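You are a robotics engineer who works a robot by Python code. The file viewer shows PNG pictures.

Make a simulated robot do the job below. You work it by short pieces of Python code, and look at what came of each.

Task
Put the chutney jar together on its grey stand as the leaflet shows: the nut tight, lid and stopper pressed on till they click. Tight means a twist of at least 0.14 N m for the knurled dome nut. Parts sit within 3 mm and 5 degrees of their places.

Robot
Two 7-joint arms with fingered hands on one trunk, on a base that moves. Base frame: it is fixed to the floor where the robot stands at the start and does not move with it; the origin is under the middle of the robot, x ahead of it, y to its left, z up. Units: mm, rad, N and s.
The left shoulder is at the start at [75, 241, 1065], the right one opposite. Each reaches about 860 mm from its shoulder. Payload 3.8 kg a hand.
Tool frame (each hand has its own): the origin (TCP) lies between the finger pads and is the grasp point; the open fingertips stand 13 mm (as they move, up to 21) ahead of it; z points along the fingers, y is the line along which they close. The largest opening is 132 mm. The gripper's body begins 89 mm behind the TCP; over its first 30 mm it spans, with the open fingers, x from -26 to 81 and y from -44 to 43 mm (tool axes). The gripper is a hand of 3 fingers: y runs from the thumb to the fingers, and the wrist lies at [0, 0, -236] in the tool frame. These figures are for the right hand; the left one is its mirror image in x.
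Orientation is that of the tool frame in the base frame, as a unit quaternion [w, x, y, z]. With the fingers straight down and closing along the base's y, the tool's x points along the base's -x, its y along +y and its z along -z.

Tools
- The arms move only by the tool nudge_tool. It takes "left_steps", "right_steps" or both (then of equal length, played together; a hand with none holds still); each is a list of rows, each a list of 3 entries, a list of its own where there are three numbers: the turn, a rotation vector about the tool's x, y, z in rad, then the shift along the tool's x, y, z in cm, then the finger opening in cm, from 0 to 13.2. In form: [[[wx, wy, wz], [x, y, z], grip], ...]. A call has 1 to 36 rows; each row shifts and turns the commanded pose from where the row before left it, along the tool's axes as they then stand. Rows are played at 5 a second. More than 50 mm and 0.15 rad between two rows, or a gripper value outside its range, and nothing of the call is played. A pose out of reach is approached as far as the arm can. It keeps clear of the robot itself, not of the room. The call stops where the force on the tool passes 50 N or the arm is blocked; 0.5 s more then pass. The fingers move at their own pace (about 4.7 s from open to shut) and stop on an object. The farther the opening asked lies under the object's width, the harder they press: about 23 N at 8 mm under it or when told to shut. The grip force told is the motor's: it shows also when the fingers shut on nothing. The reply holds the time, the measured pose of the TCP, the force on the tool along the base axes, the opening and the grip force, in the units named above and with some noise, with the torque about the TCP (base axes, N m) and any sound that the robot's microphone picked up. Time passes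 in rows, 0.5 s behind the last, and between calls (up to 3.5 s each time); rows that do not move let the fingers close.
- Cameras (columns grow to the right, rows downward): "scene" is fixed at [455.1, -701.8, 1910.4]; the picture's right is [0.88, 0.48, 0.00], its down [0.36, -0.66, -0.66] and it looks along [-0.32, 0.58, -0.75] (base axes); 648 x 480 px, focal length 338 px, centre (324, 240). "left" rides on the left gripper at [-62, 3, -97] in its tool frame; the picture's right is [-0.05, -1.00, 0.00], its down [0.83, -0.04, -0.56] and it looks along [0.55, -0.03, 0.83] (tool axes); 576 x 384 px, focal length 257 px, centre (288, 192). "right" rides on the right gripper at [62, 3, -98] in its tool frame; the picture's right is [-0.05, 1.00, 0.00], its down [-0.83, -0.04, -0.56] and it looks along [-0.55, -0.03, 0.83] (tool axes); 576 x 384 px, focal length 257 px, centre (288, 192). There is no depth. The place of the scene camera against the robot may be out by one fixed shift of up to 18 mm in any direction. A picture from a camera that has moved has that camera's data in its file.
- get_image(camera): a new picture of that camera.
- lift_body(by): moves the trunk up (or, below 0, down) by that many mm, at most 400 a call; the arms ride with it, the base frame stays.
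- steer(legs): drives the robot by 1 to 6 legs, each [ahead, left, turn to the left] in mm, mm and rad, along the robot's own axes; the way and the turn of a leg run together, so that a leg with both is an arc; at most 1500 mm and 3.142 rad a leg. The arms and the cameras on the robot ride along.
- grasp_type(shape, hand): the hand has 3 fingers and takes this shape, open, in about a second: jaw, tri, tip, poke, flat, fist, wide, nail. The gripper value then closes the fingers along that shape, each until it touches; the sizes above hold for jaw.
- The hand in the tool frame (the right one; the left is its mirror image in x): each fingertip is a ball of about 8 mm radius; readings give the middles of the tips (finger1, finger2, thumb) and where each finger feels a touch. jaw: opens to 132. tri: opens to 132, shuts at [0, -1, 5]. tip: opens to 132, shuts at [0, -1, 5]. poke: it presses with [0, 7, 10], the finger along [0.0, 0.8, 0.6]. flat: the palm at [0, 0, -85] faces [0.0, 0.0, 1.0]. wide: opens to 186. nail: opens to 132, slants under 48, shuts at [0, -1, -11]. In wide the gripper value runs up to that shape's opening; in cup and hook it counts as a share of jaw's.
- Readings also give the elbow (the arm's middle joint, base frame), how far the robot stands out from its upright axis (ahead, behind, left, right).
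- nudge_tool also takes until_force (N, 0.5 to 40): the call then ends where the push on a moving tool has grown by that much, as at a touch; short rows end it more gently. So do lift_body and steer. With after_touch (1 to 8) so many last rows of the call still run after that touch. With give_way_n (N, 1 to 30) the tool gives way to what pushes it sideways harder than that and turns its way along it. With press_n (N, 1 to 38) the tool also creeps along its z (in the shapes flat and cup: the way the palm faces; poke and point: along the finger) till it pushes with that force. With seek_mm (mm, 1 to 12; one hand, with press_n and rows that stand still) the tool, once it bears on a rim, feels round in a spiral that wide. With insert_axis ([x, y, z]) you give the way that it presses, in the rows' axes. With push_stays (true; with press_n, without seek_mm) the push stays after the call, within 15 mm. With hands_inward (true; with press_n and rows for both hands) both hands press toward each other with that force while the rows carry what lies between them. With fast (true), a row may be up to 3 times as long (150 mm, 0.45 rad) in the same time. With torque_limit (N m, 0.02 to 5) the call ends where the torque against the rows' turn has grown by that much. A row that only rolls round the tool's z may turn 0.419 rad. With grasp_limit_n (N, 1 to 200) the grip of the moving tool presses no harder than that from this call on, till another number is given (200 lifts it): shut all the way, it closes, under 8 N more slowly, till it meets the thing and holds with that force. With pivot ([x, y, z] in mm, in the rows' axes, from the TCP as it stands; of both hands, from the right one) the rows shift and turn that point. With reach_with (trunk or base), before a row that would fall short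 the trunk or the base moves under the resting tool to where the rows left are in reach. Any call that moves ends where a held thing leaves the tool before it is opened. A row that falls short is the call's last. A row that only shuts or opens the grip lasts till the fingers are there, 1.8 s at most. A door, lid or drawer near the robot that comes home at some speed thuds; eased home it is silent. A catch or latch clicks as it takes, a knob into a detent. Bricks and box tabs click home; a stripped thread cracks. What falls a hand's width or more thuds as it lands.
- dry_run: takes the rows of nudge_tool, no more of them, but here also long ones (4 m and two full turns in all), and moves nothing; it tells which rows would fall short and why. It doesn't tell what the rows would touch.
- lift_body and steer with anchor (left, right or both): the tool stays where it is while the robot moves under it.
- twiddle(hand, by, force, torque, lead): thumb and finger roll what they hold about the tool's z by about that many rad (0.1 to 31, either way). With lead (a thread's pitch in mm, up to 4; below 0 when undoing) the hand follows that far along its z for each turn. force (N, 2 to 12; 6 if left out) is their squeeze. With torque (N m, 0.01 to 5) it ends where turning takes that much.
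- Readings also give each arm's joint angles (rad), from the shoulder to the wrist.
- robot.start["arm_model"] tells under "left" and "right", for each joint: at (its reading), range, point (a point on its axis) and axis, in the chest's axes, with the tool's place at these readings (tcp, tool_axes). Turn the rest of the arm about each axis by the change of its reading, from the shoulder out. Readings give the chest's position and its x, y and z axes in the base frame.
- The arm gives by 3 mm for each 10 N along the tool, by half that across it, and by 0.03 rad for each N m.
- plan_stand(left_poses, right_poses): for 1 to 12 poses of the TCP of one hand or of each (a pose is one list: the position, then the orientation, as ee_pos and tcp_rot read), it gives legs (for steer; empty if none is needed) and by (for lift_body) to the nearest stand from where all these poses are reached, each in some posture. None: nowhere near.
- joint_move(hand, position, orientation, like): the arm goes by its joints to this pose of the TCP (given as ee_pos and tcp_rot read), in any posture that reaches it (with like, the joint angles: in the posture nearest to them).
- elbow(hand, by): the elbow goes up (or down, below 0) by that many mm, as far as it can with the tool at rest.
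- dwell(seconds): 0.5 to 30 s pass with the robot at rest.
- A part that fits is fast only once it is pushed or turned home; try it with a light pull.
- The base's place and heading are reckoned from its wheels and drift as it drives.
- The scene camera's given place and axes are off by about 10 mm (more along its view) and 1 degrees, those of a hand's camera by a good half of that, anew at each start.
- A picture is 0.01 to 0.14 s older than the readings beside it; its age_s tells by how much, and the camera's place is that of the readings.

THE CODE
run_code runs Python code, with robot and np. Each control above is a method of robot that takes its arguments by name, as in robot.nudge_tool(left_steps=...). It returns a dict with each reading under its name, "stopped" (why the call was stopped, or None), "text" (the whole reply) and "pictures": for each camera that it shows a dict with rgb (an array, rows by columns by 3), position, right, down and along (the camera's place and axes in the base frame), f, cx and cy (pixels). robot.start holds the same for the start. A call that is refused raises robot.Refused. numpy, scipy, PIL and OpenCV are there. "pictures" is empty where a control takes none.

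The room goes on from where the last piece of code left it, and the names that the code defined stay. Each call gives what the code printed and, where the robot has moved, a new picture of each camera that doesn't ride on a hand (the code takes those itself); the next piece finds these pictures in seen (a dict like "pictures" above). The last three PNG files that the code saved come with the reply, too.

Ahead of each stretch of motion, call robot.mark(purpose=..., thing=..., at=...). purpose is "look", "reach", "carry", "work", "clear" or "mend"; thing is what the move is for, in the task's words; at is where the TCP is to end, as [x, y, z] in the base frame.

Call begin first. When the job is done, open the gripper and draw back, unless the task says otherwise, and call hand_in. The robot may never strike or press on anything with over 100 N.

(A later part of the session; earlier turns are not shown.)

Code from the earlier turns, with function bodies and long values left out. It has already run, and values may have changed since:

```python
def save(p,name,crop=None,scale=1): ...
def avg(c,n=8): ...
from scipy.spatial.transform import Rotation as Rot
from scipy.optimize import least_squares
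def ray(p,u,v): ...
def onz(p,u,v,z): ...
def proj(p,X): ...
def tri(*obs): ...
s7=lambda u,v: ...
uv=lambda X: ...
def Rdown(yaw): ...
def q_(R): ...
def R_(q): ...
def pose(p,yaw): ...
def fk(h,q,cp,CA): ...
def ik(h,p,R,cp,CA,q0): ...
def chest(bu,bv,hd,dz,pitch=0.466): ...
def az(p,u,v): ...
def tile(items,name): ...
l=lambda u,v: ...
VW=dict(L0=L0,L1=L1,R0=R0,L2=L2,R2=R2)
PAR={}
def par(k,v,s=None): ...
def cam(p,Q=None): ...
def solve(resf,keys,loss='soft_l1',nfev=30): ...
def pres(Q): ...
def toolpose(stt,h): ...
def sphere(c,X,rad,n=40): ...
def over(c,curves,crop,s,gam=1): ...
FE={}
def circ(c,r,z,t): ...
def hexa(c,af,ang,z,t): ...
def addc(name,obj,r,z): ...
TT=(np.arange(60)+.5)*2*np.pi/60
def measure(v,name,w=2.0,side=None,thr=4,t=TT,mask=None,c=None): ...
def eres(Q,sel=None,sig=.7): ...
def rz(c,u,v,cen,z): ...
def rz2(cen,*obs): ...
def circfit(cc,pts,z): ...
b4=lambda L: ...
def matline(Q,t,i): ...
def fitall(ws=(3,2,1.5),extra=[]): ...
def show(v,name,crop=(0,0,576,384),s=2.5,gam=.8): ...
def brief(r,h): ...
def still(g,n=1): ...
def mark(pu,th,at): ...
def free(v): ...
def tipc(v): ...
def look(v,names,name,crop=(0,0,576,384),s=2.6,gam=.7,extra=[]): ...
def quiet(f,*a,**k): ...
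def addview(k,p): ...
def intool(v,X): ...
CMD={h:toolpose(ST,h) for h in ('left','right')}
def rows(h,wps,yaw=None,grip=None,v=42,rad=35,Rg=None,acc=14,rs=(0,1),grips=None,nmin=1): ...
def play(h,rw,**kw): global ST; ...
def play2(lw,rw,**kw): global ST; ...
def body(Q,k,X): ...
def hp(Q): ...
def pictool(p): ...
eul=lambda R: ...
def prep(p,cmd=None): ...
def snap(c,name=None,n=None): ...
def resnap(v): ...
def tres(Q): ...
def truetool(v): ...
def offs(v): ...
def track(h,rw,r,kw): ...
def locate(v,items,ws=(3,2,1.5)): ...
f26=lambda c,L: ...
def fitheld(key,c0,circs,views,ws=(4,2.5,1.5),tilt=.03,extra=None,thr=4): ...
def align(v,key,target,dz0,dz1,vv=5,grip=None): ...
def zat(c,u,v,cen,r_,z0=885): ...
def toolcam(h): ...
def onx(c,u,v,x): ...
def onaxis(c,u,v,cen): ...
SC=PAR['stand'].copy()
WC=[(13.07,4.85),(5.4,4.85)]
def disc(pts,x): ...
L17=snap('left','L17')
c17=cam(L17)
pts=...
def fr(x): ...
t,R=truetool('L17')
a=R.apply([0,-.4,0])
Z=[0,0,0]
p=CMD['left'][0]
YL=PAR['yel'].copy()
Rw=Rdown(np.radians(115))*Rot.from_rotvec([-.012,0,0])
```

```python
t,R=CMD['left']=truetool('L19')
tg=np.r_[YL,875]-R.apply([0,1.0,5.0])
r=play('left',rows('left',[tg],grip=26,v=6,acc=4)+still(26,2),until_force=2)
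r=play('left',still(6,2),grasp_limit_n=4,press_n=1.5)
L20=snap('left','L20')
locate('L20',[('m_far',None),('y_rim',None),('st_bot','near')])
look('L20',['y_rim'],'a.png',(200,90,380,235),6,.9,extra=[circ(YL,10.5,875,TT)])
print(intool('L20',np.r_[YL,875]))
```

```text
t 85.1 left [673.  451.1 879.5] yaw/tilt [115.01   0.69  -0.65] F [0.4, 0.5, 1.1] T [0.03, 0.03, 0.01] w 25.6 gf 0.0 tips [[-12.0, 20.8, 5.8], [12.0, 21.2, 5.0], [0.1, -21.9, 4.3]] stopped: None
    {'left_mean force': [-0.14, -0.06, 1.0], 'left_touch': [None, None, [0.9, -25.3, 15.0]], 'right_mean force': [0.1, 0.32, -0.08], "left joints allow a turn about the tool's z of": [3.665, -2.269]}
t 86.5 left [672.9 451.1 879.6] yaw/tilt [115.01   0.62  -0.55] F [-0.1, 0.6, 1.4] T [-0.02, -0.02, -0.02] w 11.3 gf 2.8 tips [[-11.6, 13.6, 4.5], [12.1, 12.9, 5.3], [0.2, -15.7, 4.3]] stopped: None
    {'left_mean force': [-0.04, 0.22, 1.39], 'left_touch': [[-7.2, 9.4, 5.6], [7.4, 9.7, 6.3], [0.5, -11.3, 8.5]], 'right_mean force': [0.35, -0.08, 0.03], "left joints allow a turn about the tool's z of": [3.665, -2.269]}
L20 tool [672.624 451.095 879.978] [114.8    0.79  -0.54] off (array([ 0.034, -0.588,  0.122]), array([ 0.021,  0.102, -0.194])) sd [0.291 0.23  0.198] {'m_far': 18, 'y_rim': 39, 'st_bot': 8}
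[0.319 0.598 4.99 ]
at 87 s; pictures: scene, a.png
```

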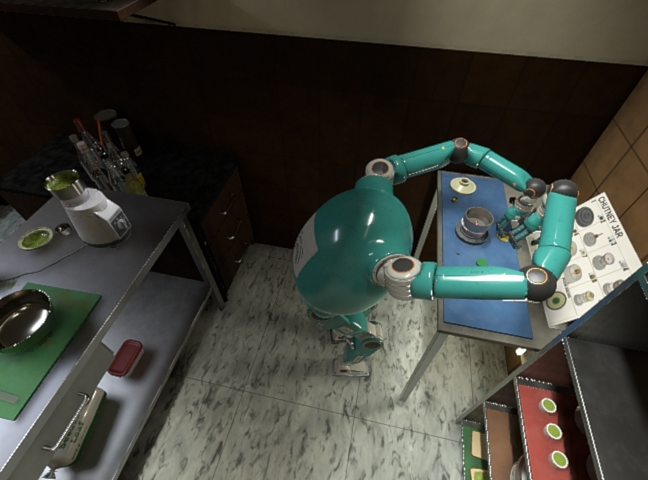

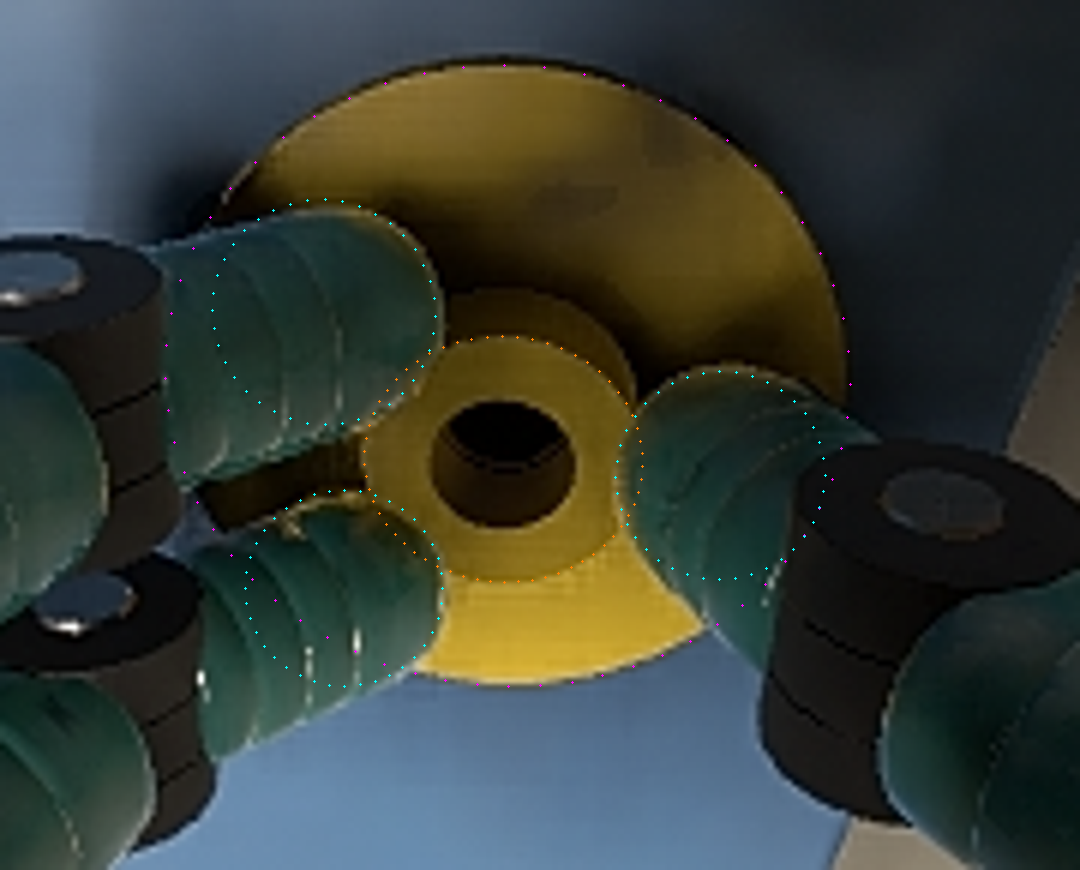

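```python
CMD['left']=truetool('L20');p,R=CMD['left']
mark('carry','yellow blade',[*SC,938])
r=play('left',rows('left',[p+[0,0,12]],v=6,acc=4))
L21=snap('left','L21')
locate('L21',[('m_far',None),('st_bot','near')])
YC=[(27.2,2.2),(10.5,10.8),(5.45,10.8)]
t,R=truetool('L21')
ns=fitheld('hy',t+R.apply([.3,.6,15.8]),YC,[('L21',0,None),('L21',1,'near'),('L21',2,None)],tilt=.08);o=intool('L21',PAR['hy'][:3]);print(o)
look('L21',ns,'a.png',(200,90,380,235),6,.9)
assert r['stopped'] is None and r['left_grasp_force']>1.5 and o[2]<17.3 and np.abs(PAR['hy'][3:5]).max()<.06
c=np.r_[550.3,401.2,0]-R.apply(o)
r=play('left',rows('left',[[p[0],p[1],1003],[c[0],c[1],1003],[c[0],c[1],966]],v=28,acc=6,rad=24))
L22=snap('left','L22');VW['Rx']=resnap('R22')
locate('L22',[('m_far',None),('g_rim','far'),('hb0',None),('hb1',None),('hb2',None)])
t,R=truetool('L22')
ns=fitheld('hy',t+R.apply(o),YC,[('L22',0,None),('L22',1,'near'),('L22',2,None)],tilt=.08);print(intool('L22',PAR['hy'][:3]))
look('L22',ns+['hb0','hb1','hb2'],'l.png',extra=[circ(SC,3,944,TT)])
save(over(cam(VW['Rx']),[FE['hy0'](PAR,TT),FE['hy2'](PAR,TT),circ(SC,3,944,TT)],(275,255,400,345),9,.5),'r.png')
```

```text
t 87.6 left [672.5 451.  892.2] yaw/tilt [115.01   0.69  -0.65] F [-0.2, 0.6, 0.6] T [0.05, 0.03, 0.02] w 11.5 gf 2.6 tips [[-11.6, 13.6, 4.5], [12.1, 12.9, 5.3], [0.2, -15.7, 4.3]] stopped: None
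    {'left_touch': [[-6.1, 8.9, 5.8], [7.6, 9.0, 6.5], [1.0, -9.4, 5.7]], "left joints allow a turn about the tool's z of": [3.665, -2.269]}
L21 tool [671.952 450.621 890.193] [115.15   0.8   -0.66] off (array([-0.329, -0.445, -2.152]), array([-0.031,  0.039,  0.165])) sd [0.317 0.283 0.424] {'m_far': 23, 'st_bot': 9}
hy [670.992 450.514 874.649] [1.316 3.016] sd [0.099 0.136 0.257] {'L21hy0': (37, 0.26), 'L21hy1': (22, 0.27), 'L21hy2': (60, 0.11)}
[-0.379  0.642 15.556]
t 90.7 left [553.3 400.2 965. ] yaw/tilt [115.01   0.78  -0.59] F [-0.6, 0.3, 0.4] T [0.02, -0.03, 0.04] w 11.1 gf 3.1 tips [[-12.4, 14.1, 6.2], [11.3, 12.5, 5.6], [0.2, -15.7, 4.3]] stopped: None
    {'left_touch': [[-7.2, 8.9, 7.1], [6.6, 9.0, 6.7], [0.9, -8.9, 5.9]], "left joints allow a turn about the tool's z of": [4.189, -1.92]}
L22 tool [550.502 401.016 965.775] [115.06   0.79  -0.64] off (array([-1.715,  0.527,  0.205]), array([-0.028,  0.016,  0.091])) sd [0.105 0.121 0.068] {'m_far': 31, 'g_rim': 27, 'hb0': 46, 'hb1': 48, 'hb2': 42}
hy [549.787 400.628 949.718] [ 0.974 -1.115] sd [0.097 0.132 0.25 ] {'L22hy0': (42, 0.33), 'L22hy1': (17, 0.09), 'L22hy2': (60, 0.14)}
[-0.02   0.534 16.069]
at 91 s; pictures: scene, a.png, l.png, r.png
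```

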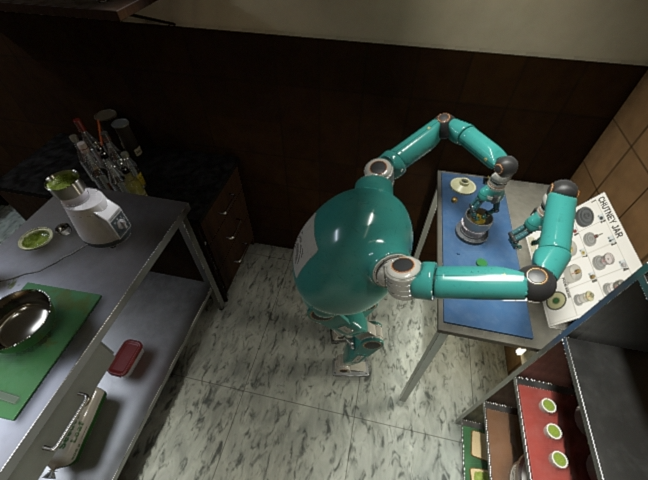

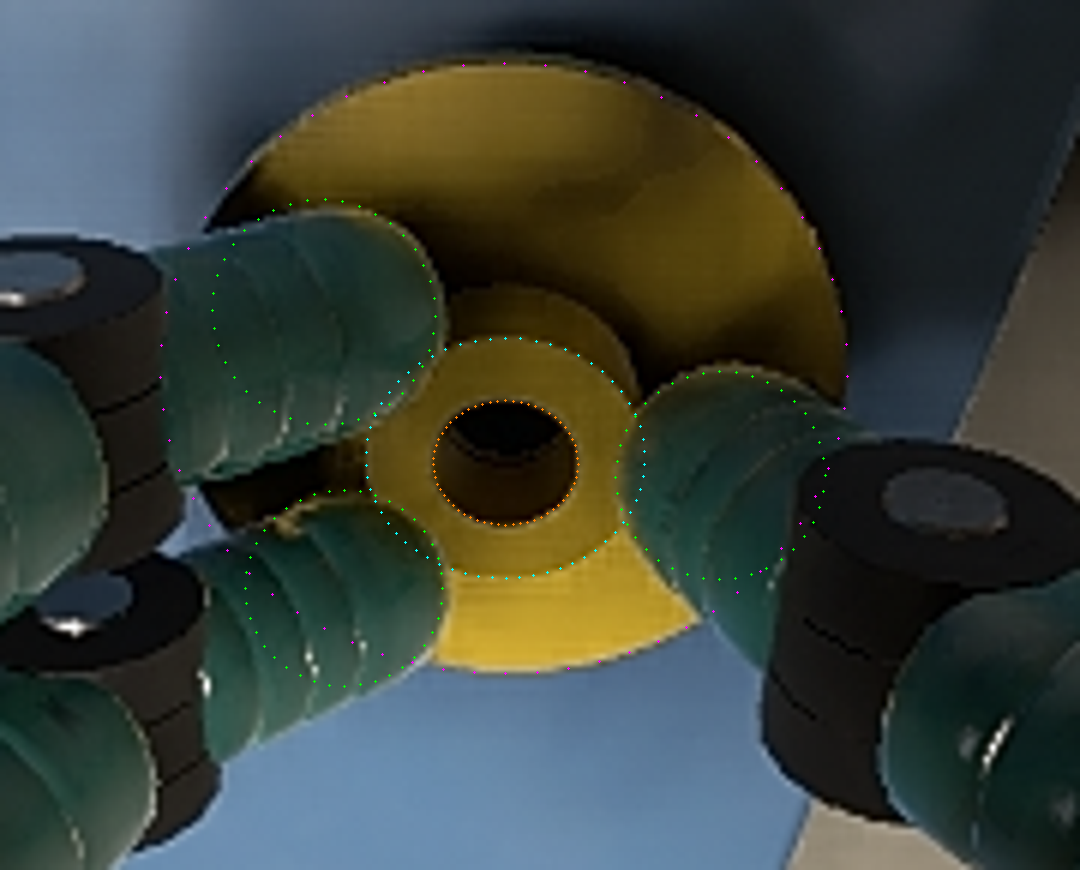

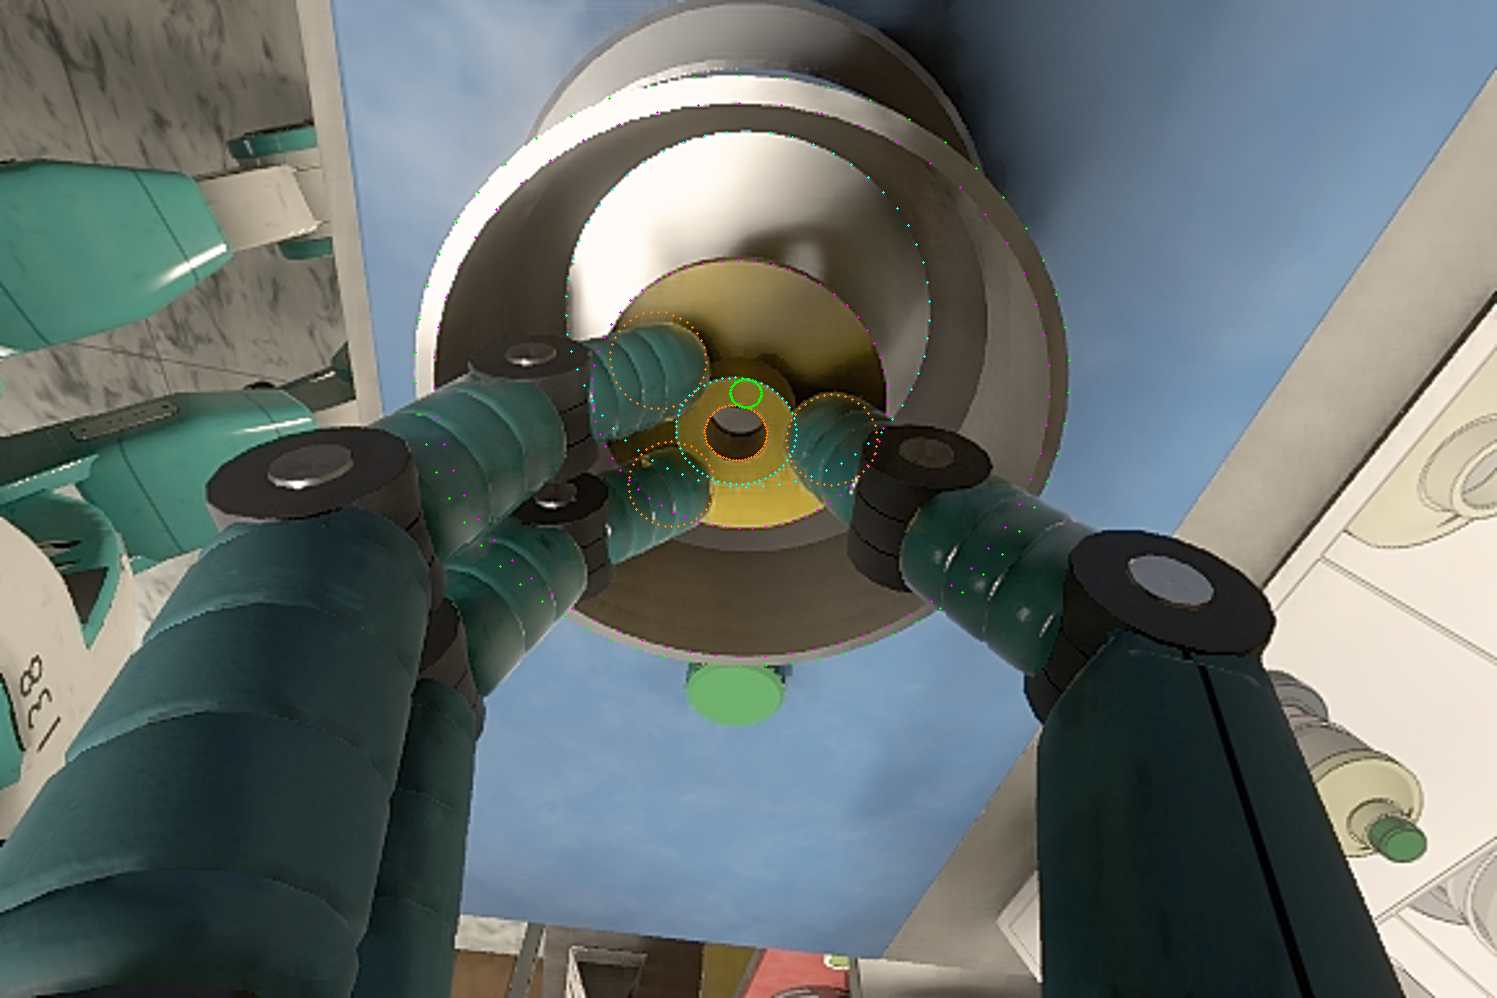

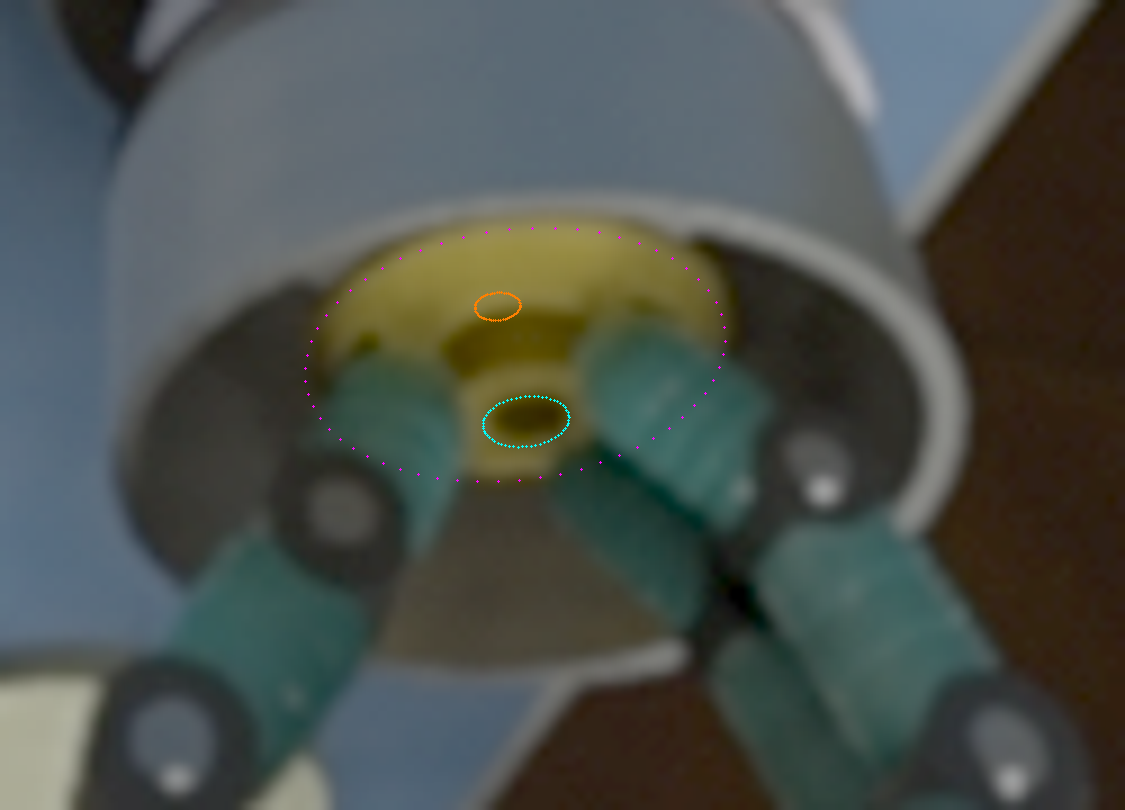

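```python
AX=np.array([550.25,401.4])
PAR['hy'][3:5]*=.7
r=play('left',align('L22','hy',AX,3,25.5,vv=3.5),until_force=3)
L23=snap('left','L23')
locate('L23',[('m_far',None),('g_rim','far'),('hb0',None),('hb1',None),('hb2',None)])
t,R=truetool('L23')
ns=fitheld('hy',t+R.apply([0,.5,16]),YC,[('L23',0,None),('L23',1,'near')],tilt=.08);print(intool('L23',PAR['hy'][:3]))
look('L23',ns+['hb0','hb1','hb2'],'l.png',extra=[circ(AX,3,945,TT)])
```

```text
shift [0.682 0.963 0.   ]
t 92.9 left [552.  400.7 940.7] yaw/tilt [114.92   1.44  -0.98] F [-0.3, -0.5, 0.5] T [0.01, 0.0, 0.02] w 11.1 gf 3.1 tips [[-12.4, 14.1, 6.2], [11.3, 12.5, 5.6], [0.2, -15.7, 4.3]] stopped: None
    {'left_touch': [[-7.1, 9.1, 7.6], [6.8, 9.0, 6.7], [1.1, -9.2, 7.7]], "left joints allow a turn about the tool's z of": [4.014, -1.92]}
L23 tool [551.416 401.68  940.319] [115.08   1.47  -0.97] off (array([ 0.163,  0.25 , -0.267]), array([ 0.12 , -0.038,  0.068])) sd [0.09 0.09 0.05] {'m_far': 23, 'g_rim': 20, 'hb0': 46, 'hb1': 48, 'hb2': 40}
hy [550.428 401.363 923.974] [ 1.676 -0.955] sd [0.116 0.151 0.336] {'L23hy0': (38, 0.31), 'L23hy1': (17, 0.16)}
[-0.204  0.532 16.368]
at 93 s; pictures: scene, l.png
```

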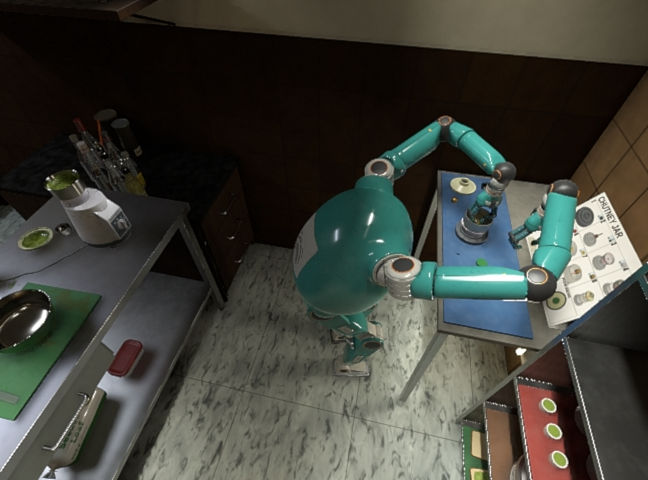

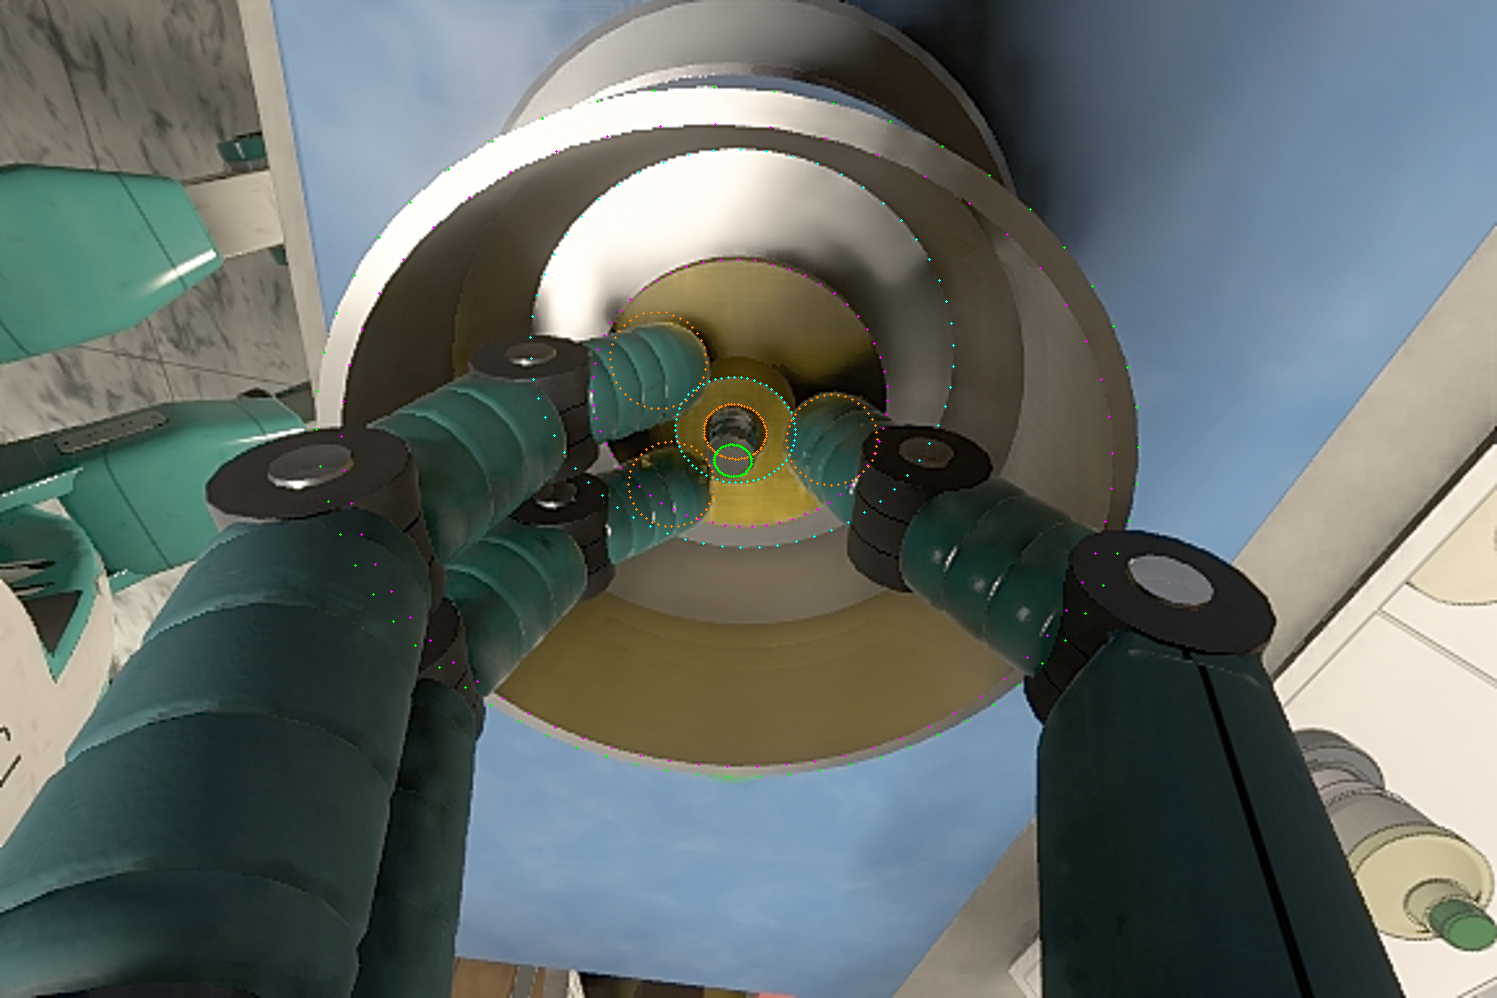

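```python
mark('clear','yellow blade',[*SC,1000])
r=play('left',still(20))
L24=snap('left','L24')
locate('L24',[('m_far',None),('g_rim','far'),('hb0',None),('hb1',None),('hb2',None)])
ns=fitheld('hy',np.r_[AX,920],YC,[('L24',0,None),('L24',1,'near')],tilt=.08)
look('L24',ns,'l.png',(200,85,380,235),6,.7,extra=[circ(AX,3,945,TT)])
NU=PAR['pnut'][:2]
ims=[]
for v in ('L0','L2','L11','R2'):
    c=cam(VW[v]);x=proj(c,np.r_[NU,873]).astype(int)
    ims.append(over(c,[circ(NU,13,864.2,TT),circ(NU,13,877,TT)],(x[0]-30,x[1]-30,x[0]+30,x[1]+30),11,.55))
save(np.vstack([np.hstack(ims[:2]),np.hstack(ims[2:])]),'a.png')
```

```text
t 93.9 left [551.9 400.6 941. ] yaw/tilt [114.92   1.44  -0.98] F [-2.5, -0.7, 0.1] T [0.02, -0.02, -0.02] w 18.8 gf 0.1 tips [[-12.3, 18.8, 6.0], [11.7, 18.2, 5.9], [1.0, -19.7, 3.4]] stopped: None
    {'left_mean force': [-0.89, -0.45, 0.25], 'left_touch': [None, None, [-0.8, -48.8, -25.9]], 'right_mean force': [-0.22, -0.2, -0.05], "left joints allow a turn about the tool's z of": [4.014, -1.92]}
L24 tool [549.993 400.917 940.104] [115.11   0.95  -0.79] off (array([-1.224, -0.339, -0.707]), array([ 0.268, -0.515,  0.11 ])) sd [0.097 0.092 0.05 ] {'m_far': 25, 'g_rim': 18, 'hb0': 47, 'hb1': 46, 'hb2': 43}
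hy [549.653 401.018 921.986] [ 0.565 -0.003] sd [0.119 0.151 0.341] {'L24hy0': (40, 0.25), 'L24hy1': (21, 0.23)}
at 94 s; pictures: scene, l.png, a.png
```

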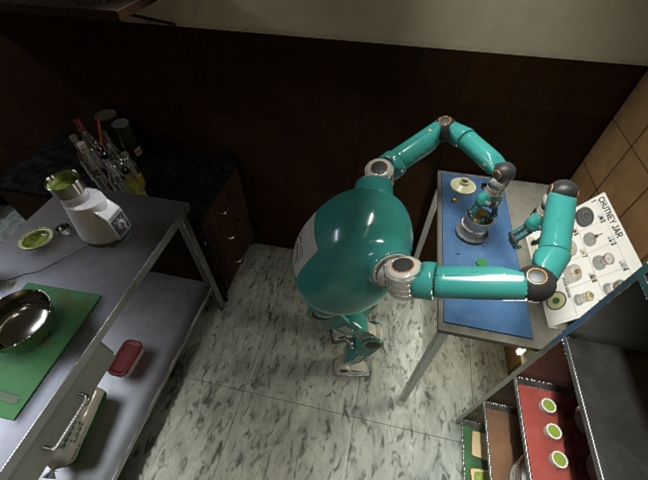

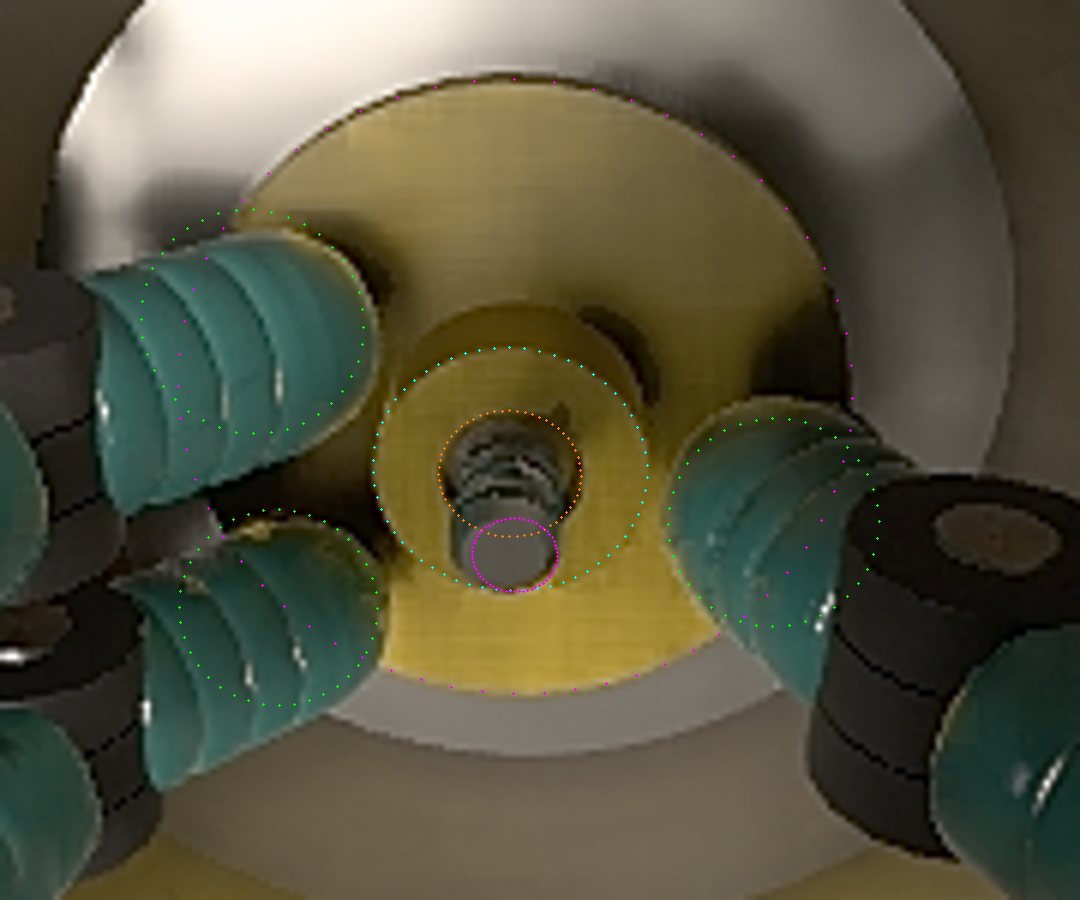

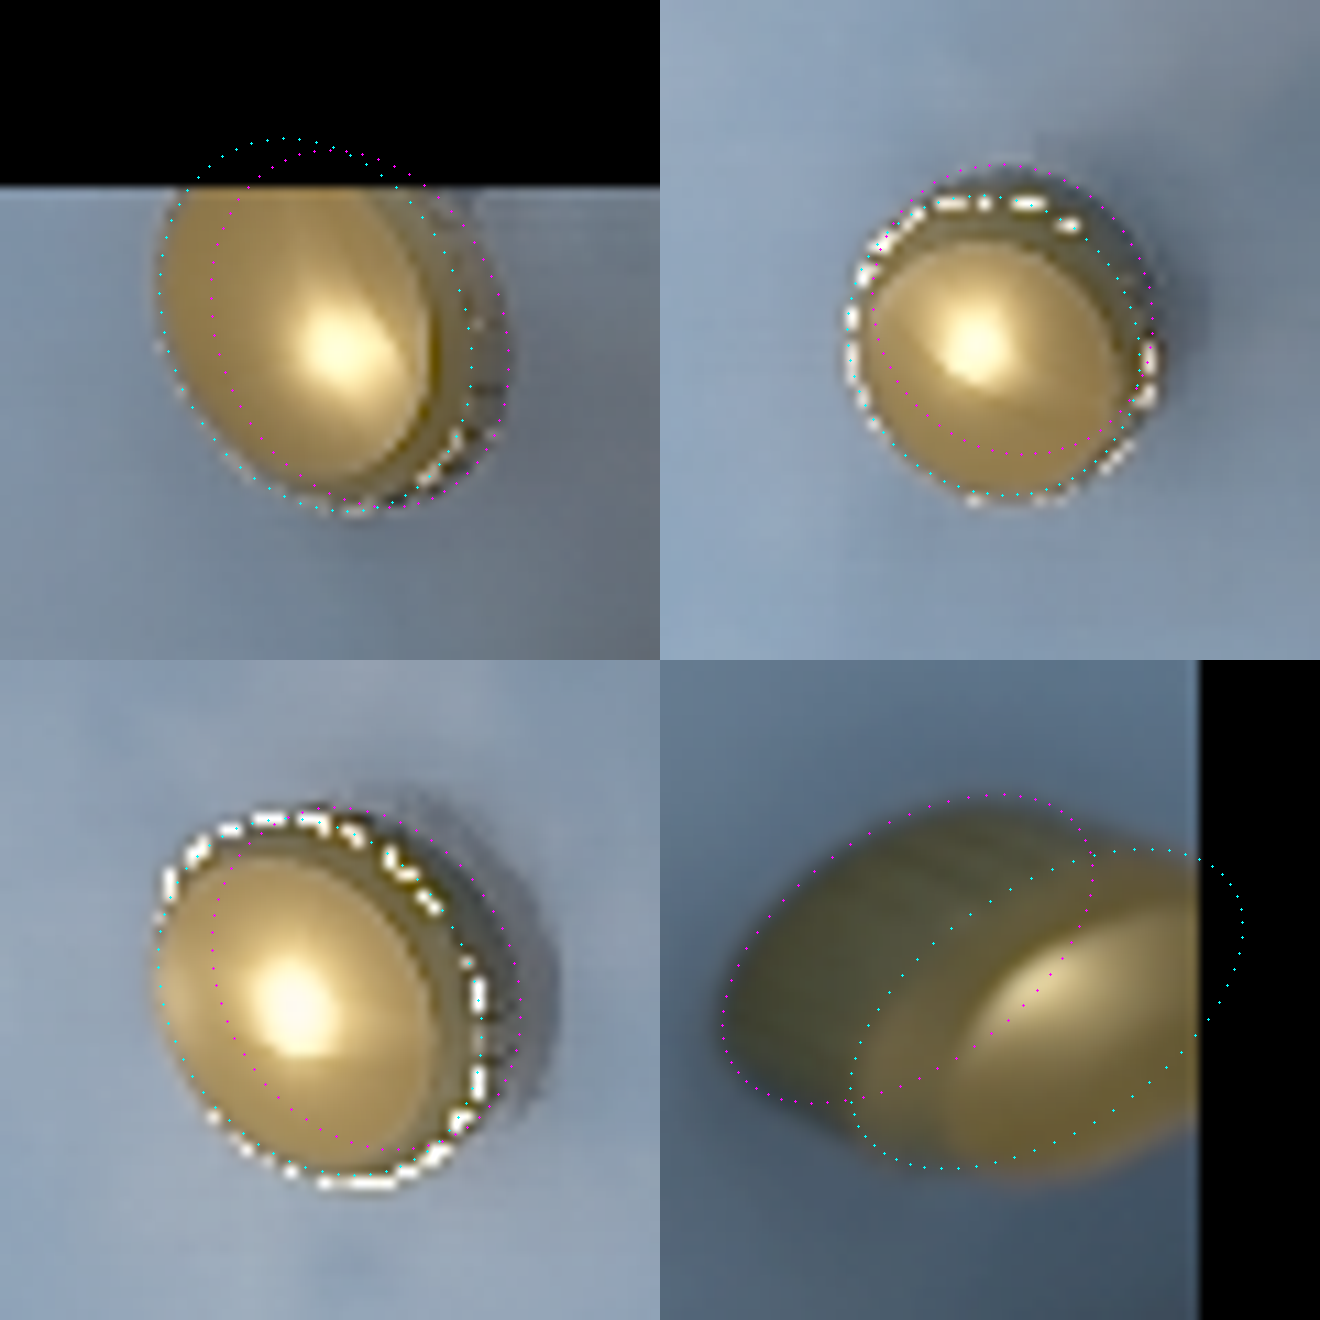

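```python
p=CMD['left'][0];NU=PAR['pnut'][:2].copy();print(NU,p)
Rw=Rdown(np.radians(165))
mark('reach','dome nut',[*NU,879])
rw=rows('left',[[p[0]-.5,p[1],1003],[*NU,990],[*NU,900]],Rg=Rw,v=34,acc=8,rad=26,rs=(.12,.85),grips=lambda f:20 if f<.1 else 37)
d=robot.dry_run(left_steps=rw)['text'];assert 'every row is in reach' in d,d
r=play('left',rw);print(uv(np.array(r['left_elbow'])))
L25=snap('left','L25')
locate('L25',[('m_far',None),('l_rim',None),('st_bot','near')])
look('L25',['l_rim','m_far','st_bot','hb0'],'l.png')
look('L25',[],'a.png',(240,105,330,195),11,.6,extra=[circ(NU,13.2,864.2,TT),circ(NU,13.2,877,TT)])
```

```text
[438.647 561.867] [551.516 401.394 940.536]
t 97.0 left [439.9 560.7 898.4] yaw/tilt [164.94   0.11   0.02] F [0.4, -0.7, -0.4] T [-0.02, -0.03, 0.01] w 37.1 gf 0.0 tips [[-11.9, 26.5, 4.1], [12.1, 25.6, 4.6], [-0.3, -28.1, 5.2]] stopped: None
    {"left joints allow a turn about the tool's z of": [4.538, -1.396]}
[ 302.  543. 1172.]
L25 tool [439.701 561.649 899.408] [165.05  -0.05  -0.02] off (array([0.439, 0.169, 0.095]), array([ 0.009, -0.126,  0.08 ])) sd [0.23  0.293 0.254] {'m_far': 22, 'l_rim': 31, 'st_bot': 9}
at 97 s; pictures: scene, l.png, a.png
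```

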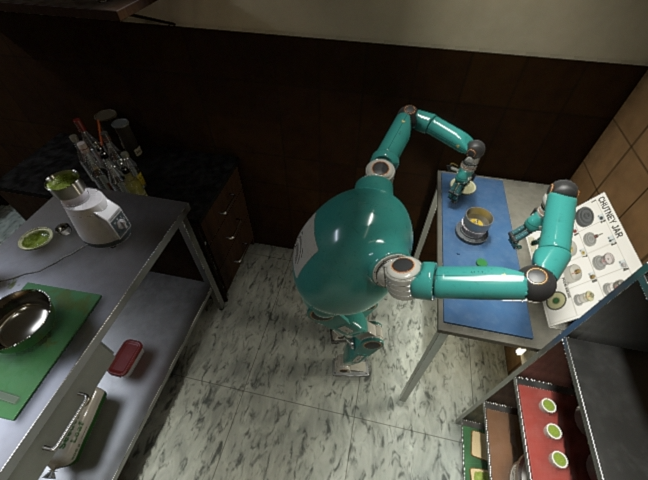

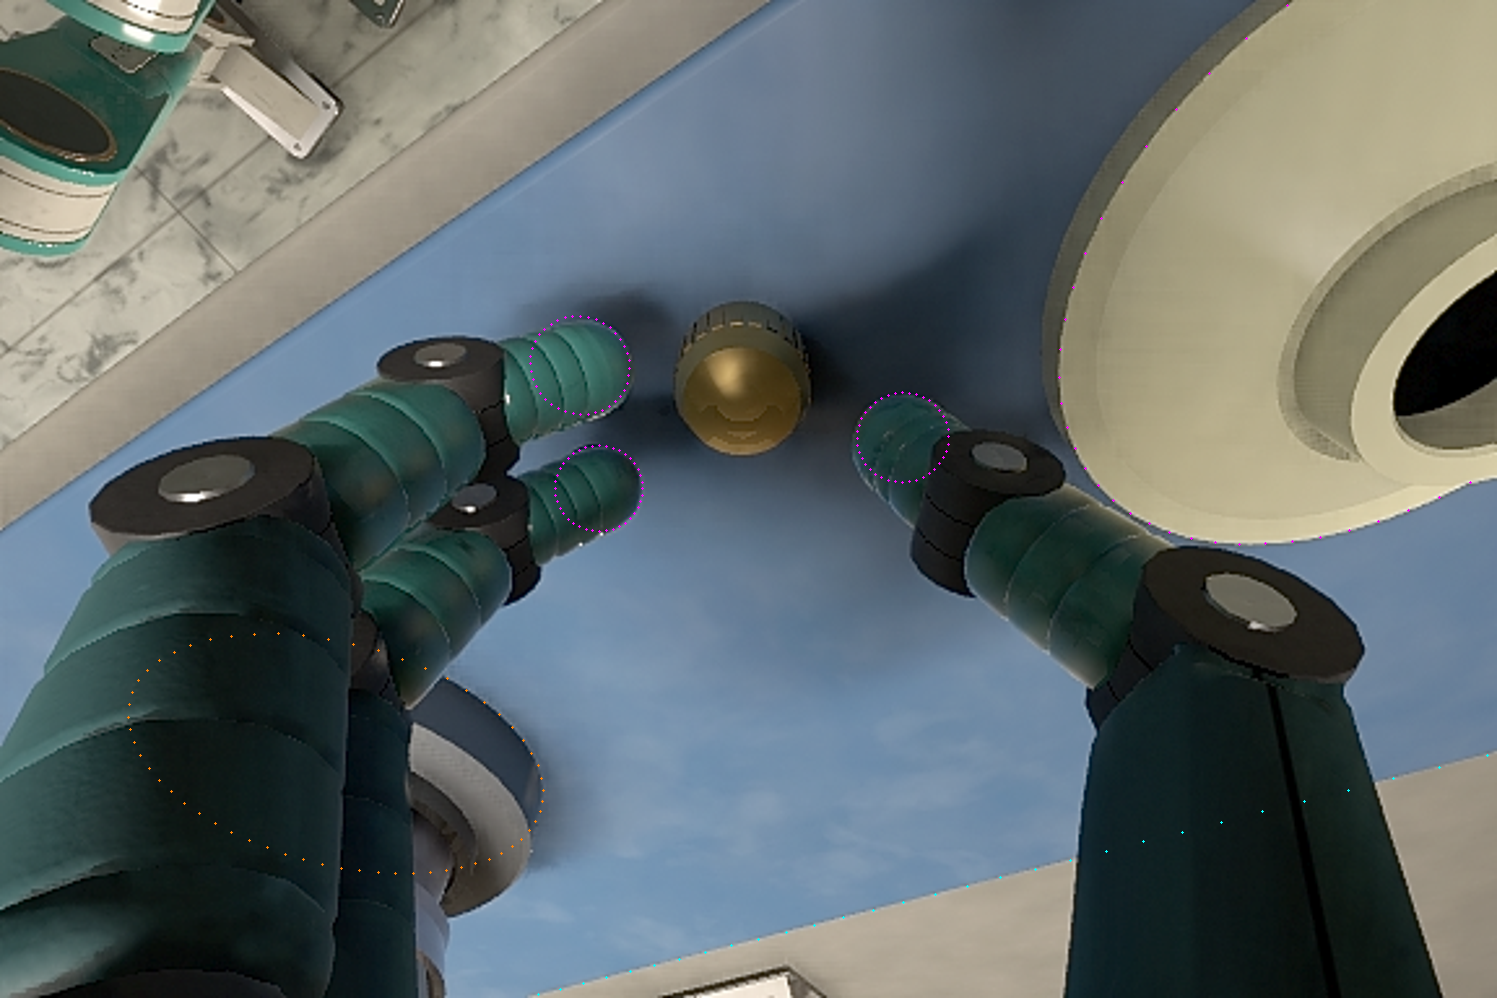

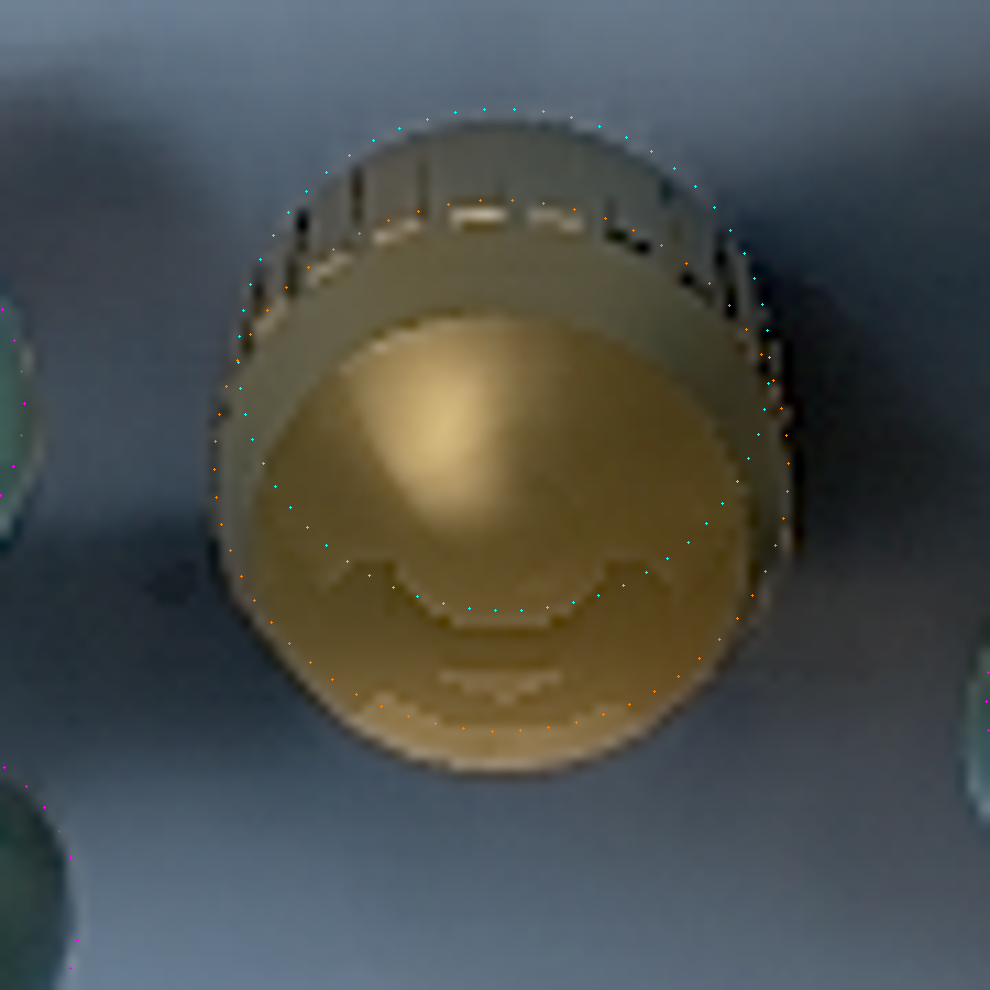

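```python
t,R=CMD['left']=truetool('L25')
N2=NU+R.apply([.5,-.15,0])[:2]
c25=cam(L25)
print('dome foot',rz2(N2,*[(c25,240+u/11,105+v/11) for u,v in [(490,312),(350,358),(255,520),(752,530),(680,385)]]))
tg=np.r_[N2,874.2]-R.apply([0,.7,4.8])
r=play('left',rows('left',[tg],grip=34,v=7,acc=4),until_force=3)
r=play('left',still(8,2),grasp_limit_n=10)
L26=snap('left','L26')
locate('L26',[('m_far',None),('l_rim',None),('st_bot','near')])
look('L26',[],'a.png',(200,105,370,225),8,.6,extra=[circ(N2,13.2,864.2,TT),circ(N2,13.2,877.2,TT)])
print(intool('L26',np.r_[N2,864.2]))
```

```text
dome foot (array([ 11. , 883.3]), array([ 0. ,  0.1,  0. ,  0. , -0.1]))
t 98.5 left [438.8 562.5 879.2] yaw/tilt [164.83   0.02  -0.11] F [-0.1, -0.6, 0.3] T [0.03, -0.01, 0.03] w 35.9 gf 0.1 tips [[-11.8, 24.8, 5.1], [12.8, 24.9, 4.6], [0.2, -26.6, 4.4]] stopped: None
    {"left joints allow a turn about the tool's z of": [4.538, -1.396]}
t 99.8 left [438.8 562.7 879.2] yaw/tilt [164.94   0.02  -0.11] F [-0.5, 0.9, -0.1] T [-0.01, -0.04, 0.02] w 19.3 gf 10.3 tips [[-12.7, 16.1, 4.9], [12.2, 17.0, 5.7], [0.3, -16.9, 2.8]] stopped: None
    {'left_mean force': [-0.02, -0.13, 0.16], 'left_touch': [[-7.4, 11.5, 5.0], [8.7, 12.3, 4.9], [0.3, -9.4, 3.2]], 'right_mean force': [0.2, 0.43, -0.07], "left joints allow a turn about the tool's z of": [4.538, -1.396]}
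L26 tool [438.991 563.125 879.087] [165.06  -0.15  -0.02] off (array([ 0.393, -0.12 , -0.269]), array([ 0.077, -0.162,  0.102])) sd [0.241 0.284 0.268] {'m_far': 11, 'l_rim': 24, 'st_bot': 7}
[ 0.454  1.16  14.887]
at 100 s; pictures: scene, a.png
```

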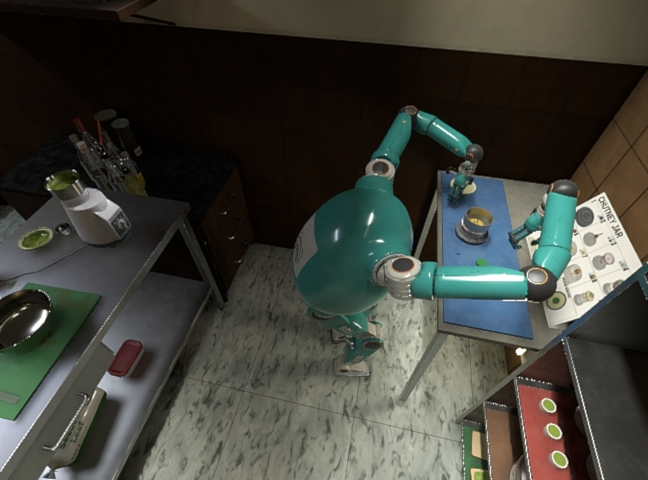

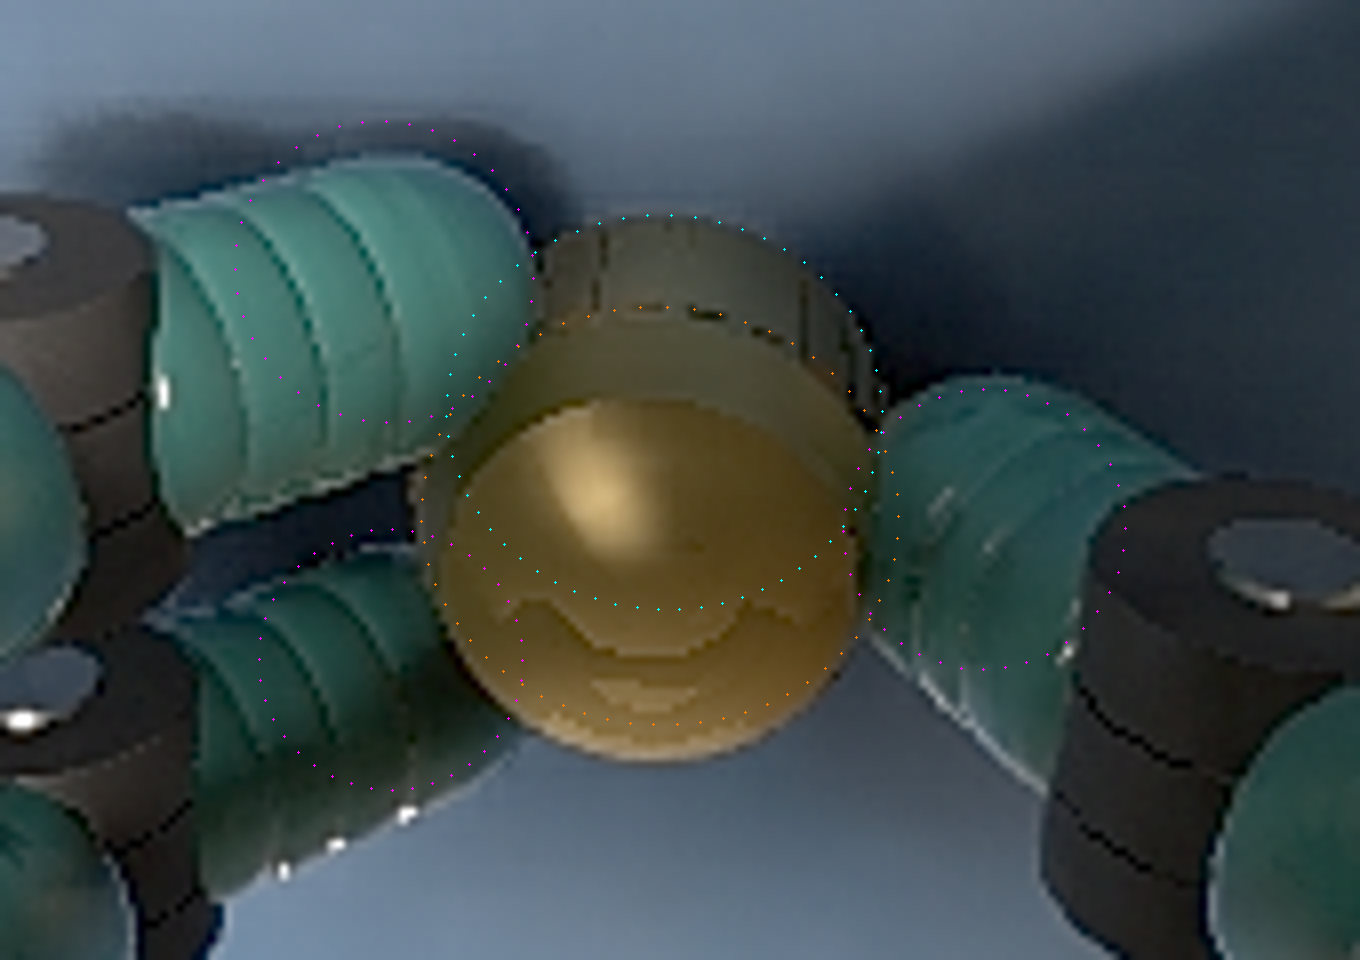

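```python
NC=[(13.2,0),(13.35,13.2),(11,19.1)]
ns=fitheld('hn',np.r_[N2,864.2],NC,[('L26',0,'near'),('L26',2,'near')],tilt=.01,ws=(2,1.5),thr=2,extra=lambda Q:[(Q['hn'][2]-864.2)*5]);o=intool('L26',PAR['hn'][:3]);print(o)
CMD['left']=truetool('L26');p=CMD['left'][0];Rw=Rdown(np.radians(215));c=np.r_[AX,0]-Rw.apply(o)
mark('carry','dome nut',[*AX,955])
rw=rows('left',[[p[0],p[1],1000],[c[0],c[1],1003],[c[0],c[1],966]],Rg=Rw,v=32,acc=7,rad=25,rs=(.1,.85))
d=robot.dry_run(left_steps=rw)['text'];assert 'every row is in reach' in d,d
r=play('left',rw);print(r['left_joint angles'])
L27=snap('left','L27');VW['Rx']=resnap('R22')
locate('L27',[('m_far',None),('hb0',None),('hb1',None),('hb2',None)],ws=(4,3,2,1.5))
t,R=truetool('L27')
ns=fitheld('hn',t+R.apply(o),NC,[('L27',0,'near'),('L27',2,'near')],tilt=.02,ws=(2.5,1.5),thr=2,extra=lambda Q:[(Q['hn'][2]-t[2]+o[2])*3]);print(intool('L27',PAR['hn'][:3]))
fitheld('hy',np.r_[AX,922],YC,[('L27',0,None),('L27',1,'near')],tilt=.01)
look('L27',ns+['hb0','hb1','hb2','hy0'],'l.png',extra=[circ(AX,3,945,TT)])
look('L27',ns,'a.png',(200,105,370,225),8,.6)
save(over(cam(VW['Rx']),[FE[n](PAR,TT) for n in ns]+[circ(SC,3,944,TT)],(275,255,400,345),9,.5),'r.png')
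```

```text
hn [439.068 561.738 864.228] [0.557 0.099] sd [0.145 0.159 0.2  ] {'L26hn0': (16, 0.22), 'L26hn2': (21, 0.31)}
[ 0.394  1.326 14.86 ]
t 103.1 left [549.  400.5 965.2] yaw/tilt [-145.09    0.07   -0.14] F [-0.2, -0.2, -0.2] T [0.01, -0.01, -0.02] w 18.8 gf 10.3 tips [[-12.7, 16.1, 4.9], [11.3, 15.4, 6.0], [0.3, -16.9, 2.8]] stopped: None
    {'left_touch': [[-8.5, 10.8, 5.2], [8.4, 12.3, 4.7], [1.1, -11.0, 2.7]], "left joints allow a turn about the tool's z of": [5.934, -0.175]}
[2.367, 1.122, -1.588, 1.843, -1.169, 1.485, 2.81]
L27 tool [548.212 401.253 966.039] [-145.1     0.05   -0.12] off (array([-0.861, -0.139,  0.628]), array([ 0.021, -0.063, -0.046])) sd [0.196 0.135 0.073] {'m_far': 24, 'hb0': 45, 'hb1': 45, 'hb2': 39}
hn [548.925 400.336 951.214] [-0.377  1.839] sd [0.159 0.217 0.331] {'L27hn0': (16, 0.22), 'L27hn2': (21, 0.11)}
[ 0.089  1.141 14.827]
hy [549.882 400.883 922.601] [-0.528 -0.182] sd [0.14  0.147 0.544] {'L27hy0': (33, 0.63), 'L27hy1': (20, 0.14)}
at 103 s; pictures: scene, l.png, a.png, r.png
```

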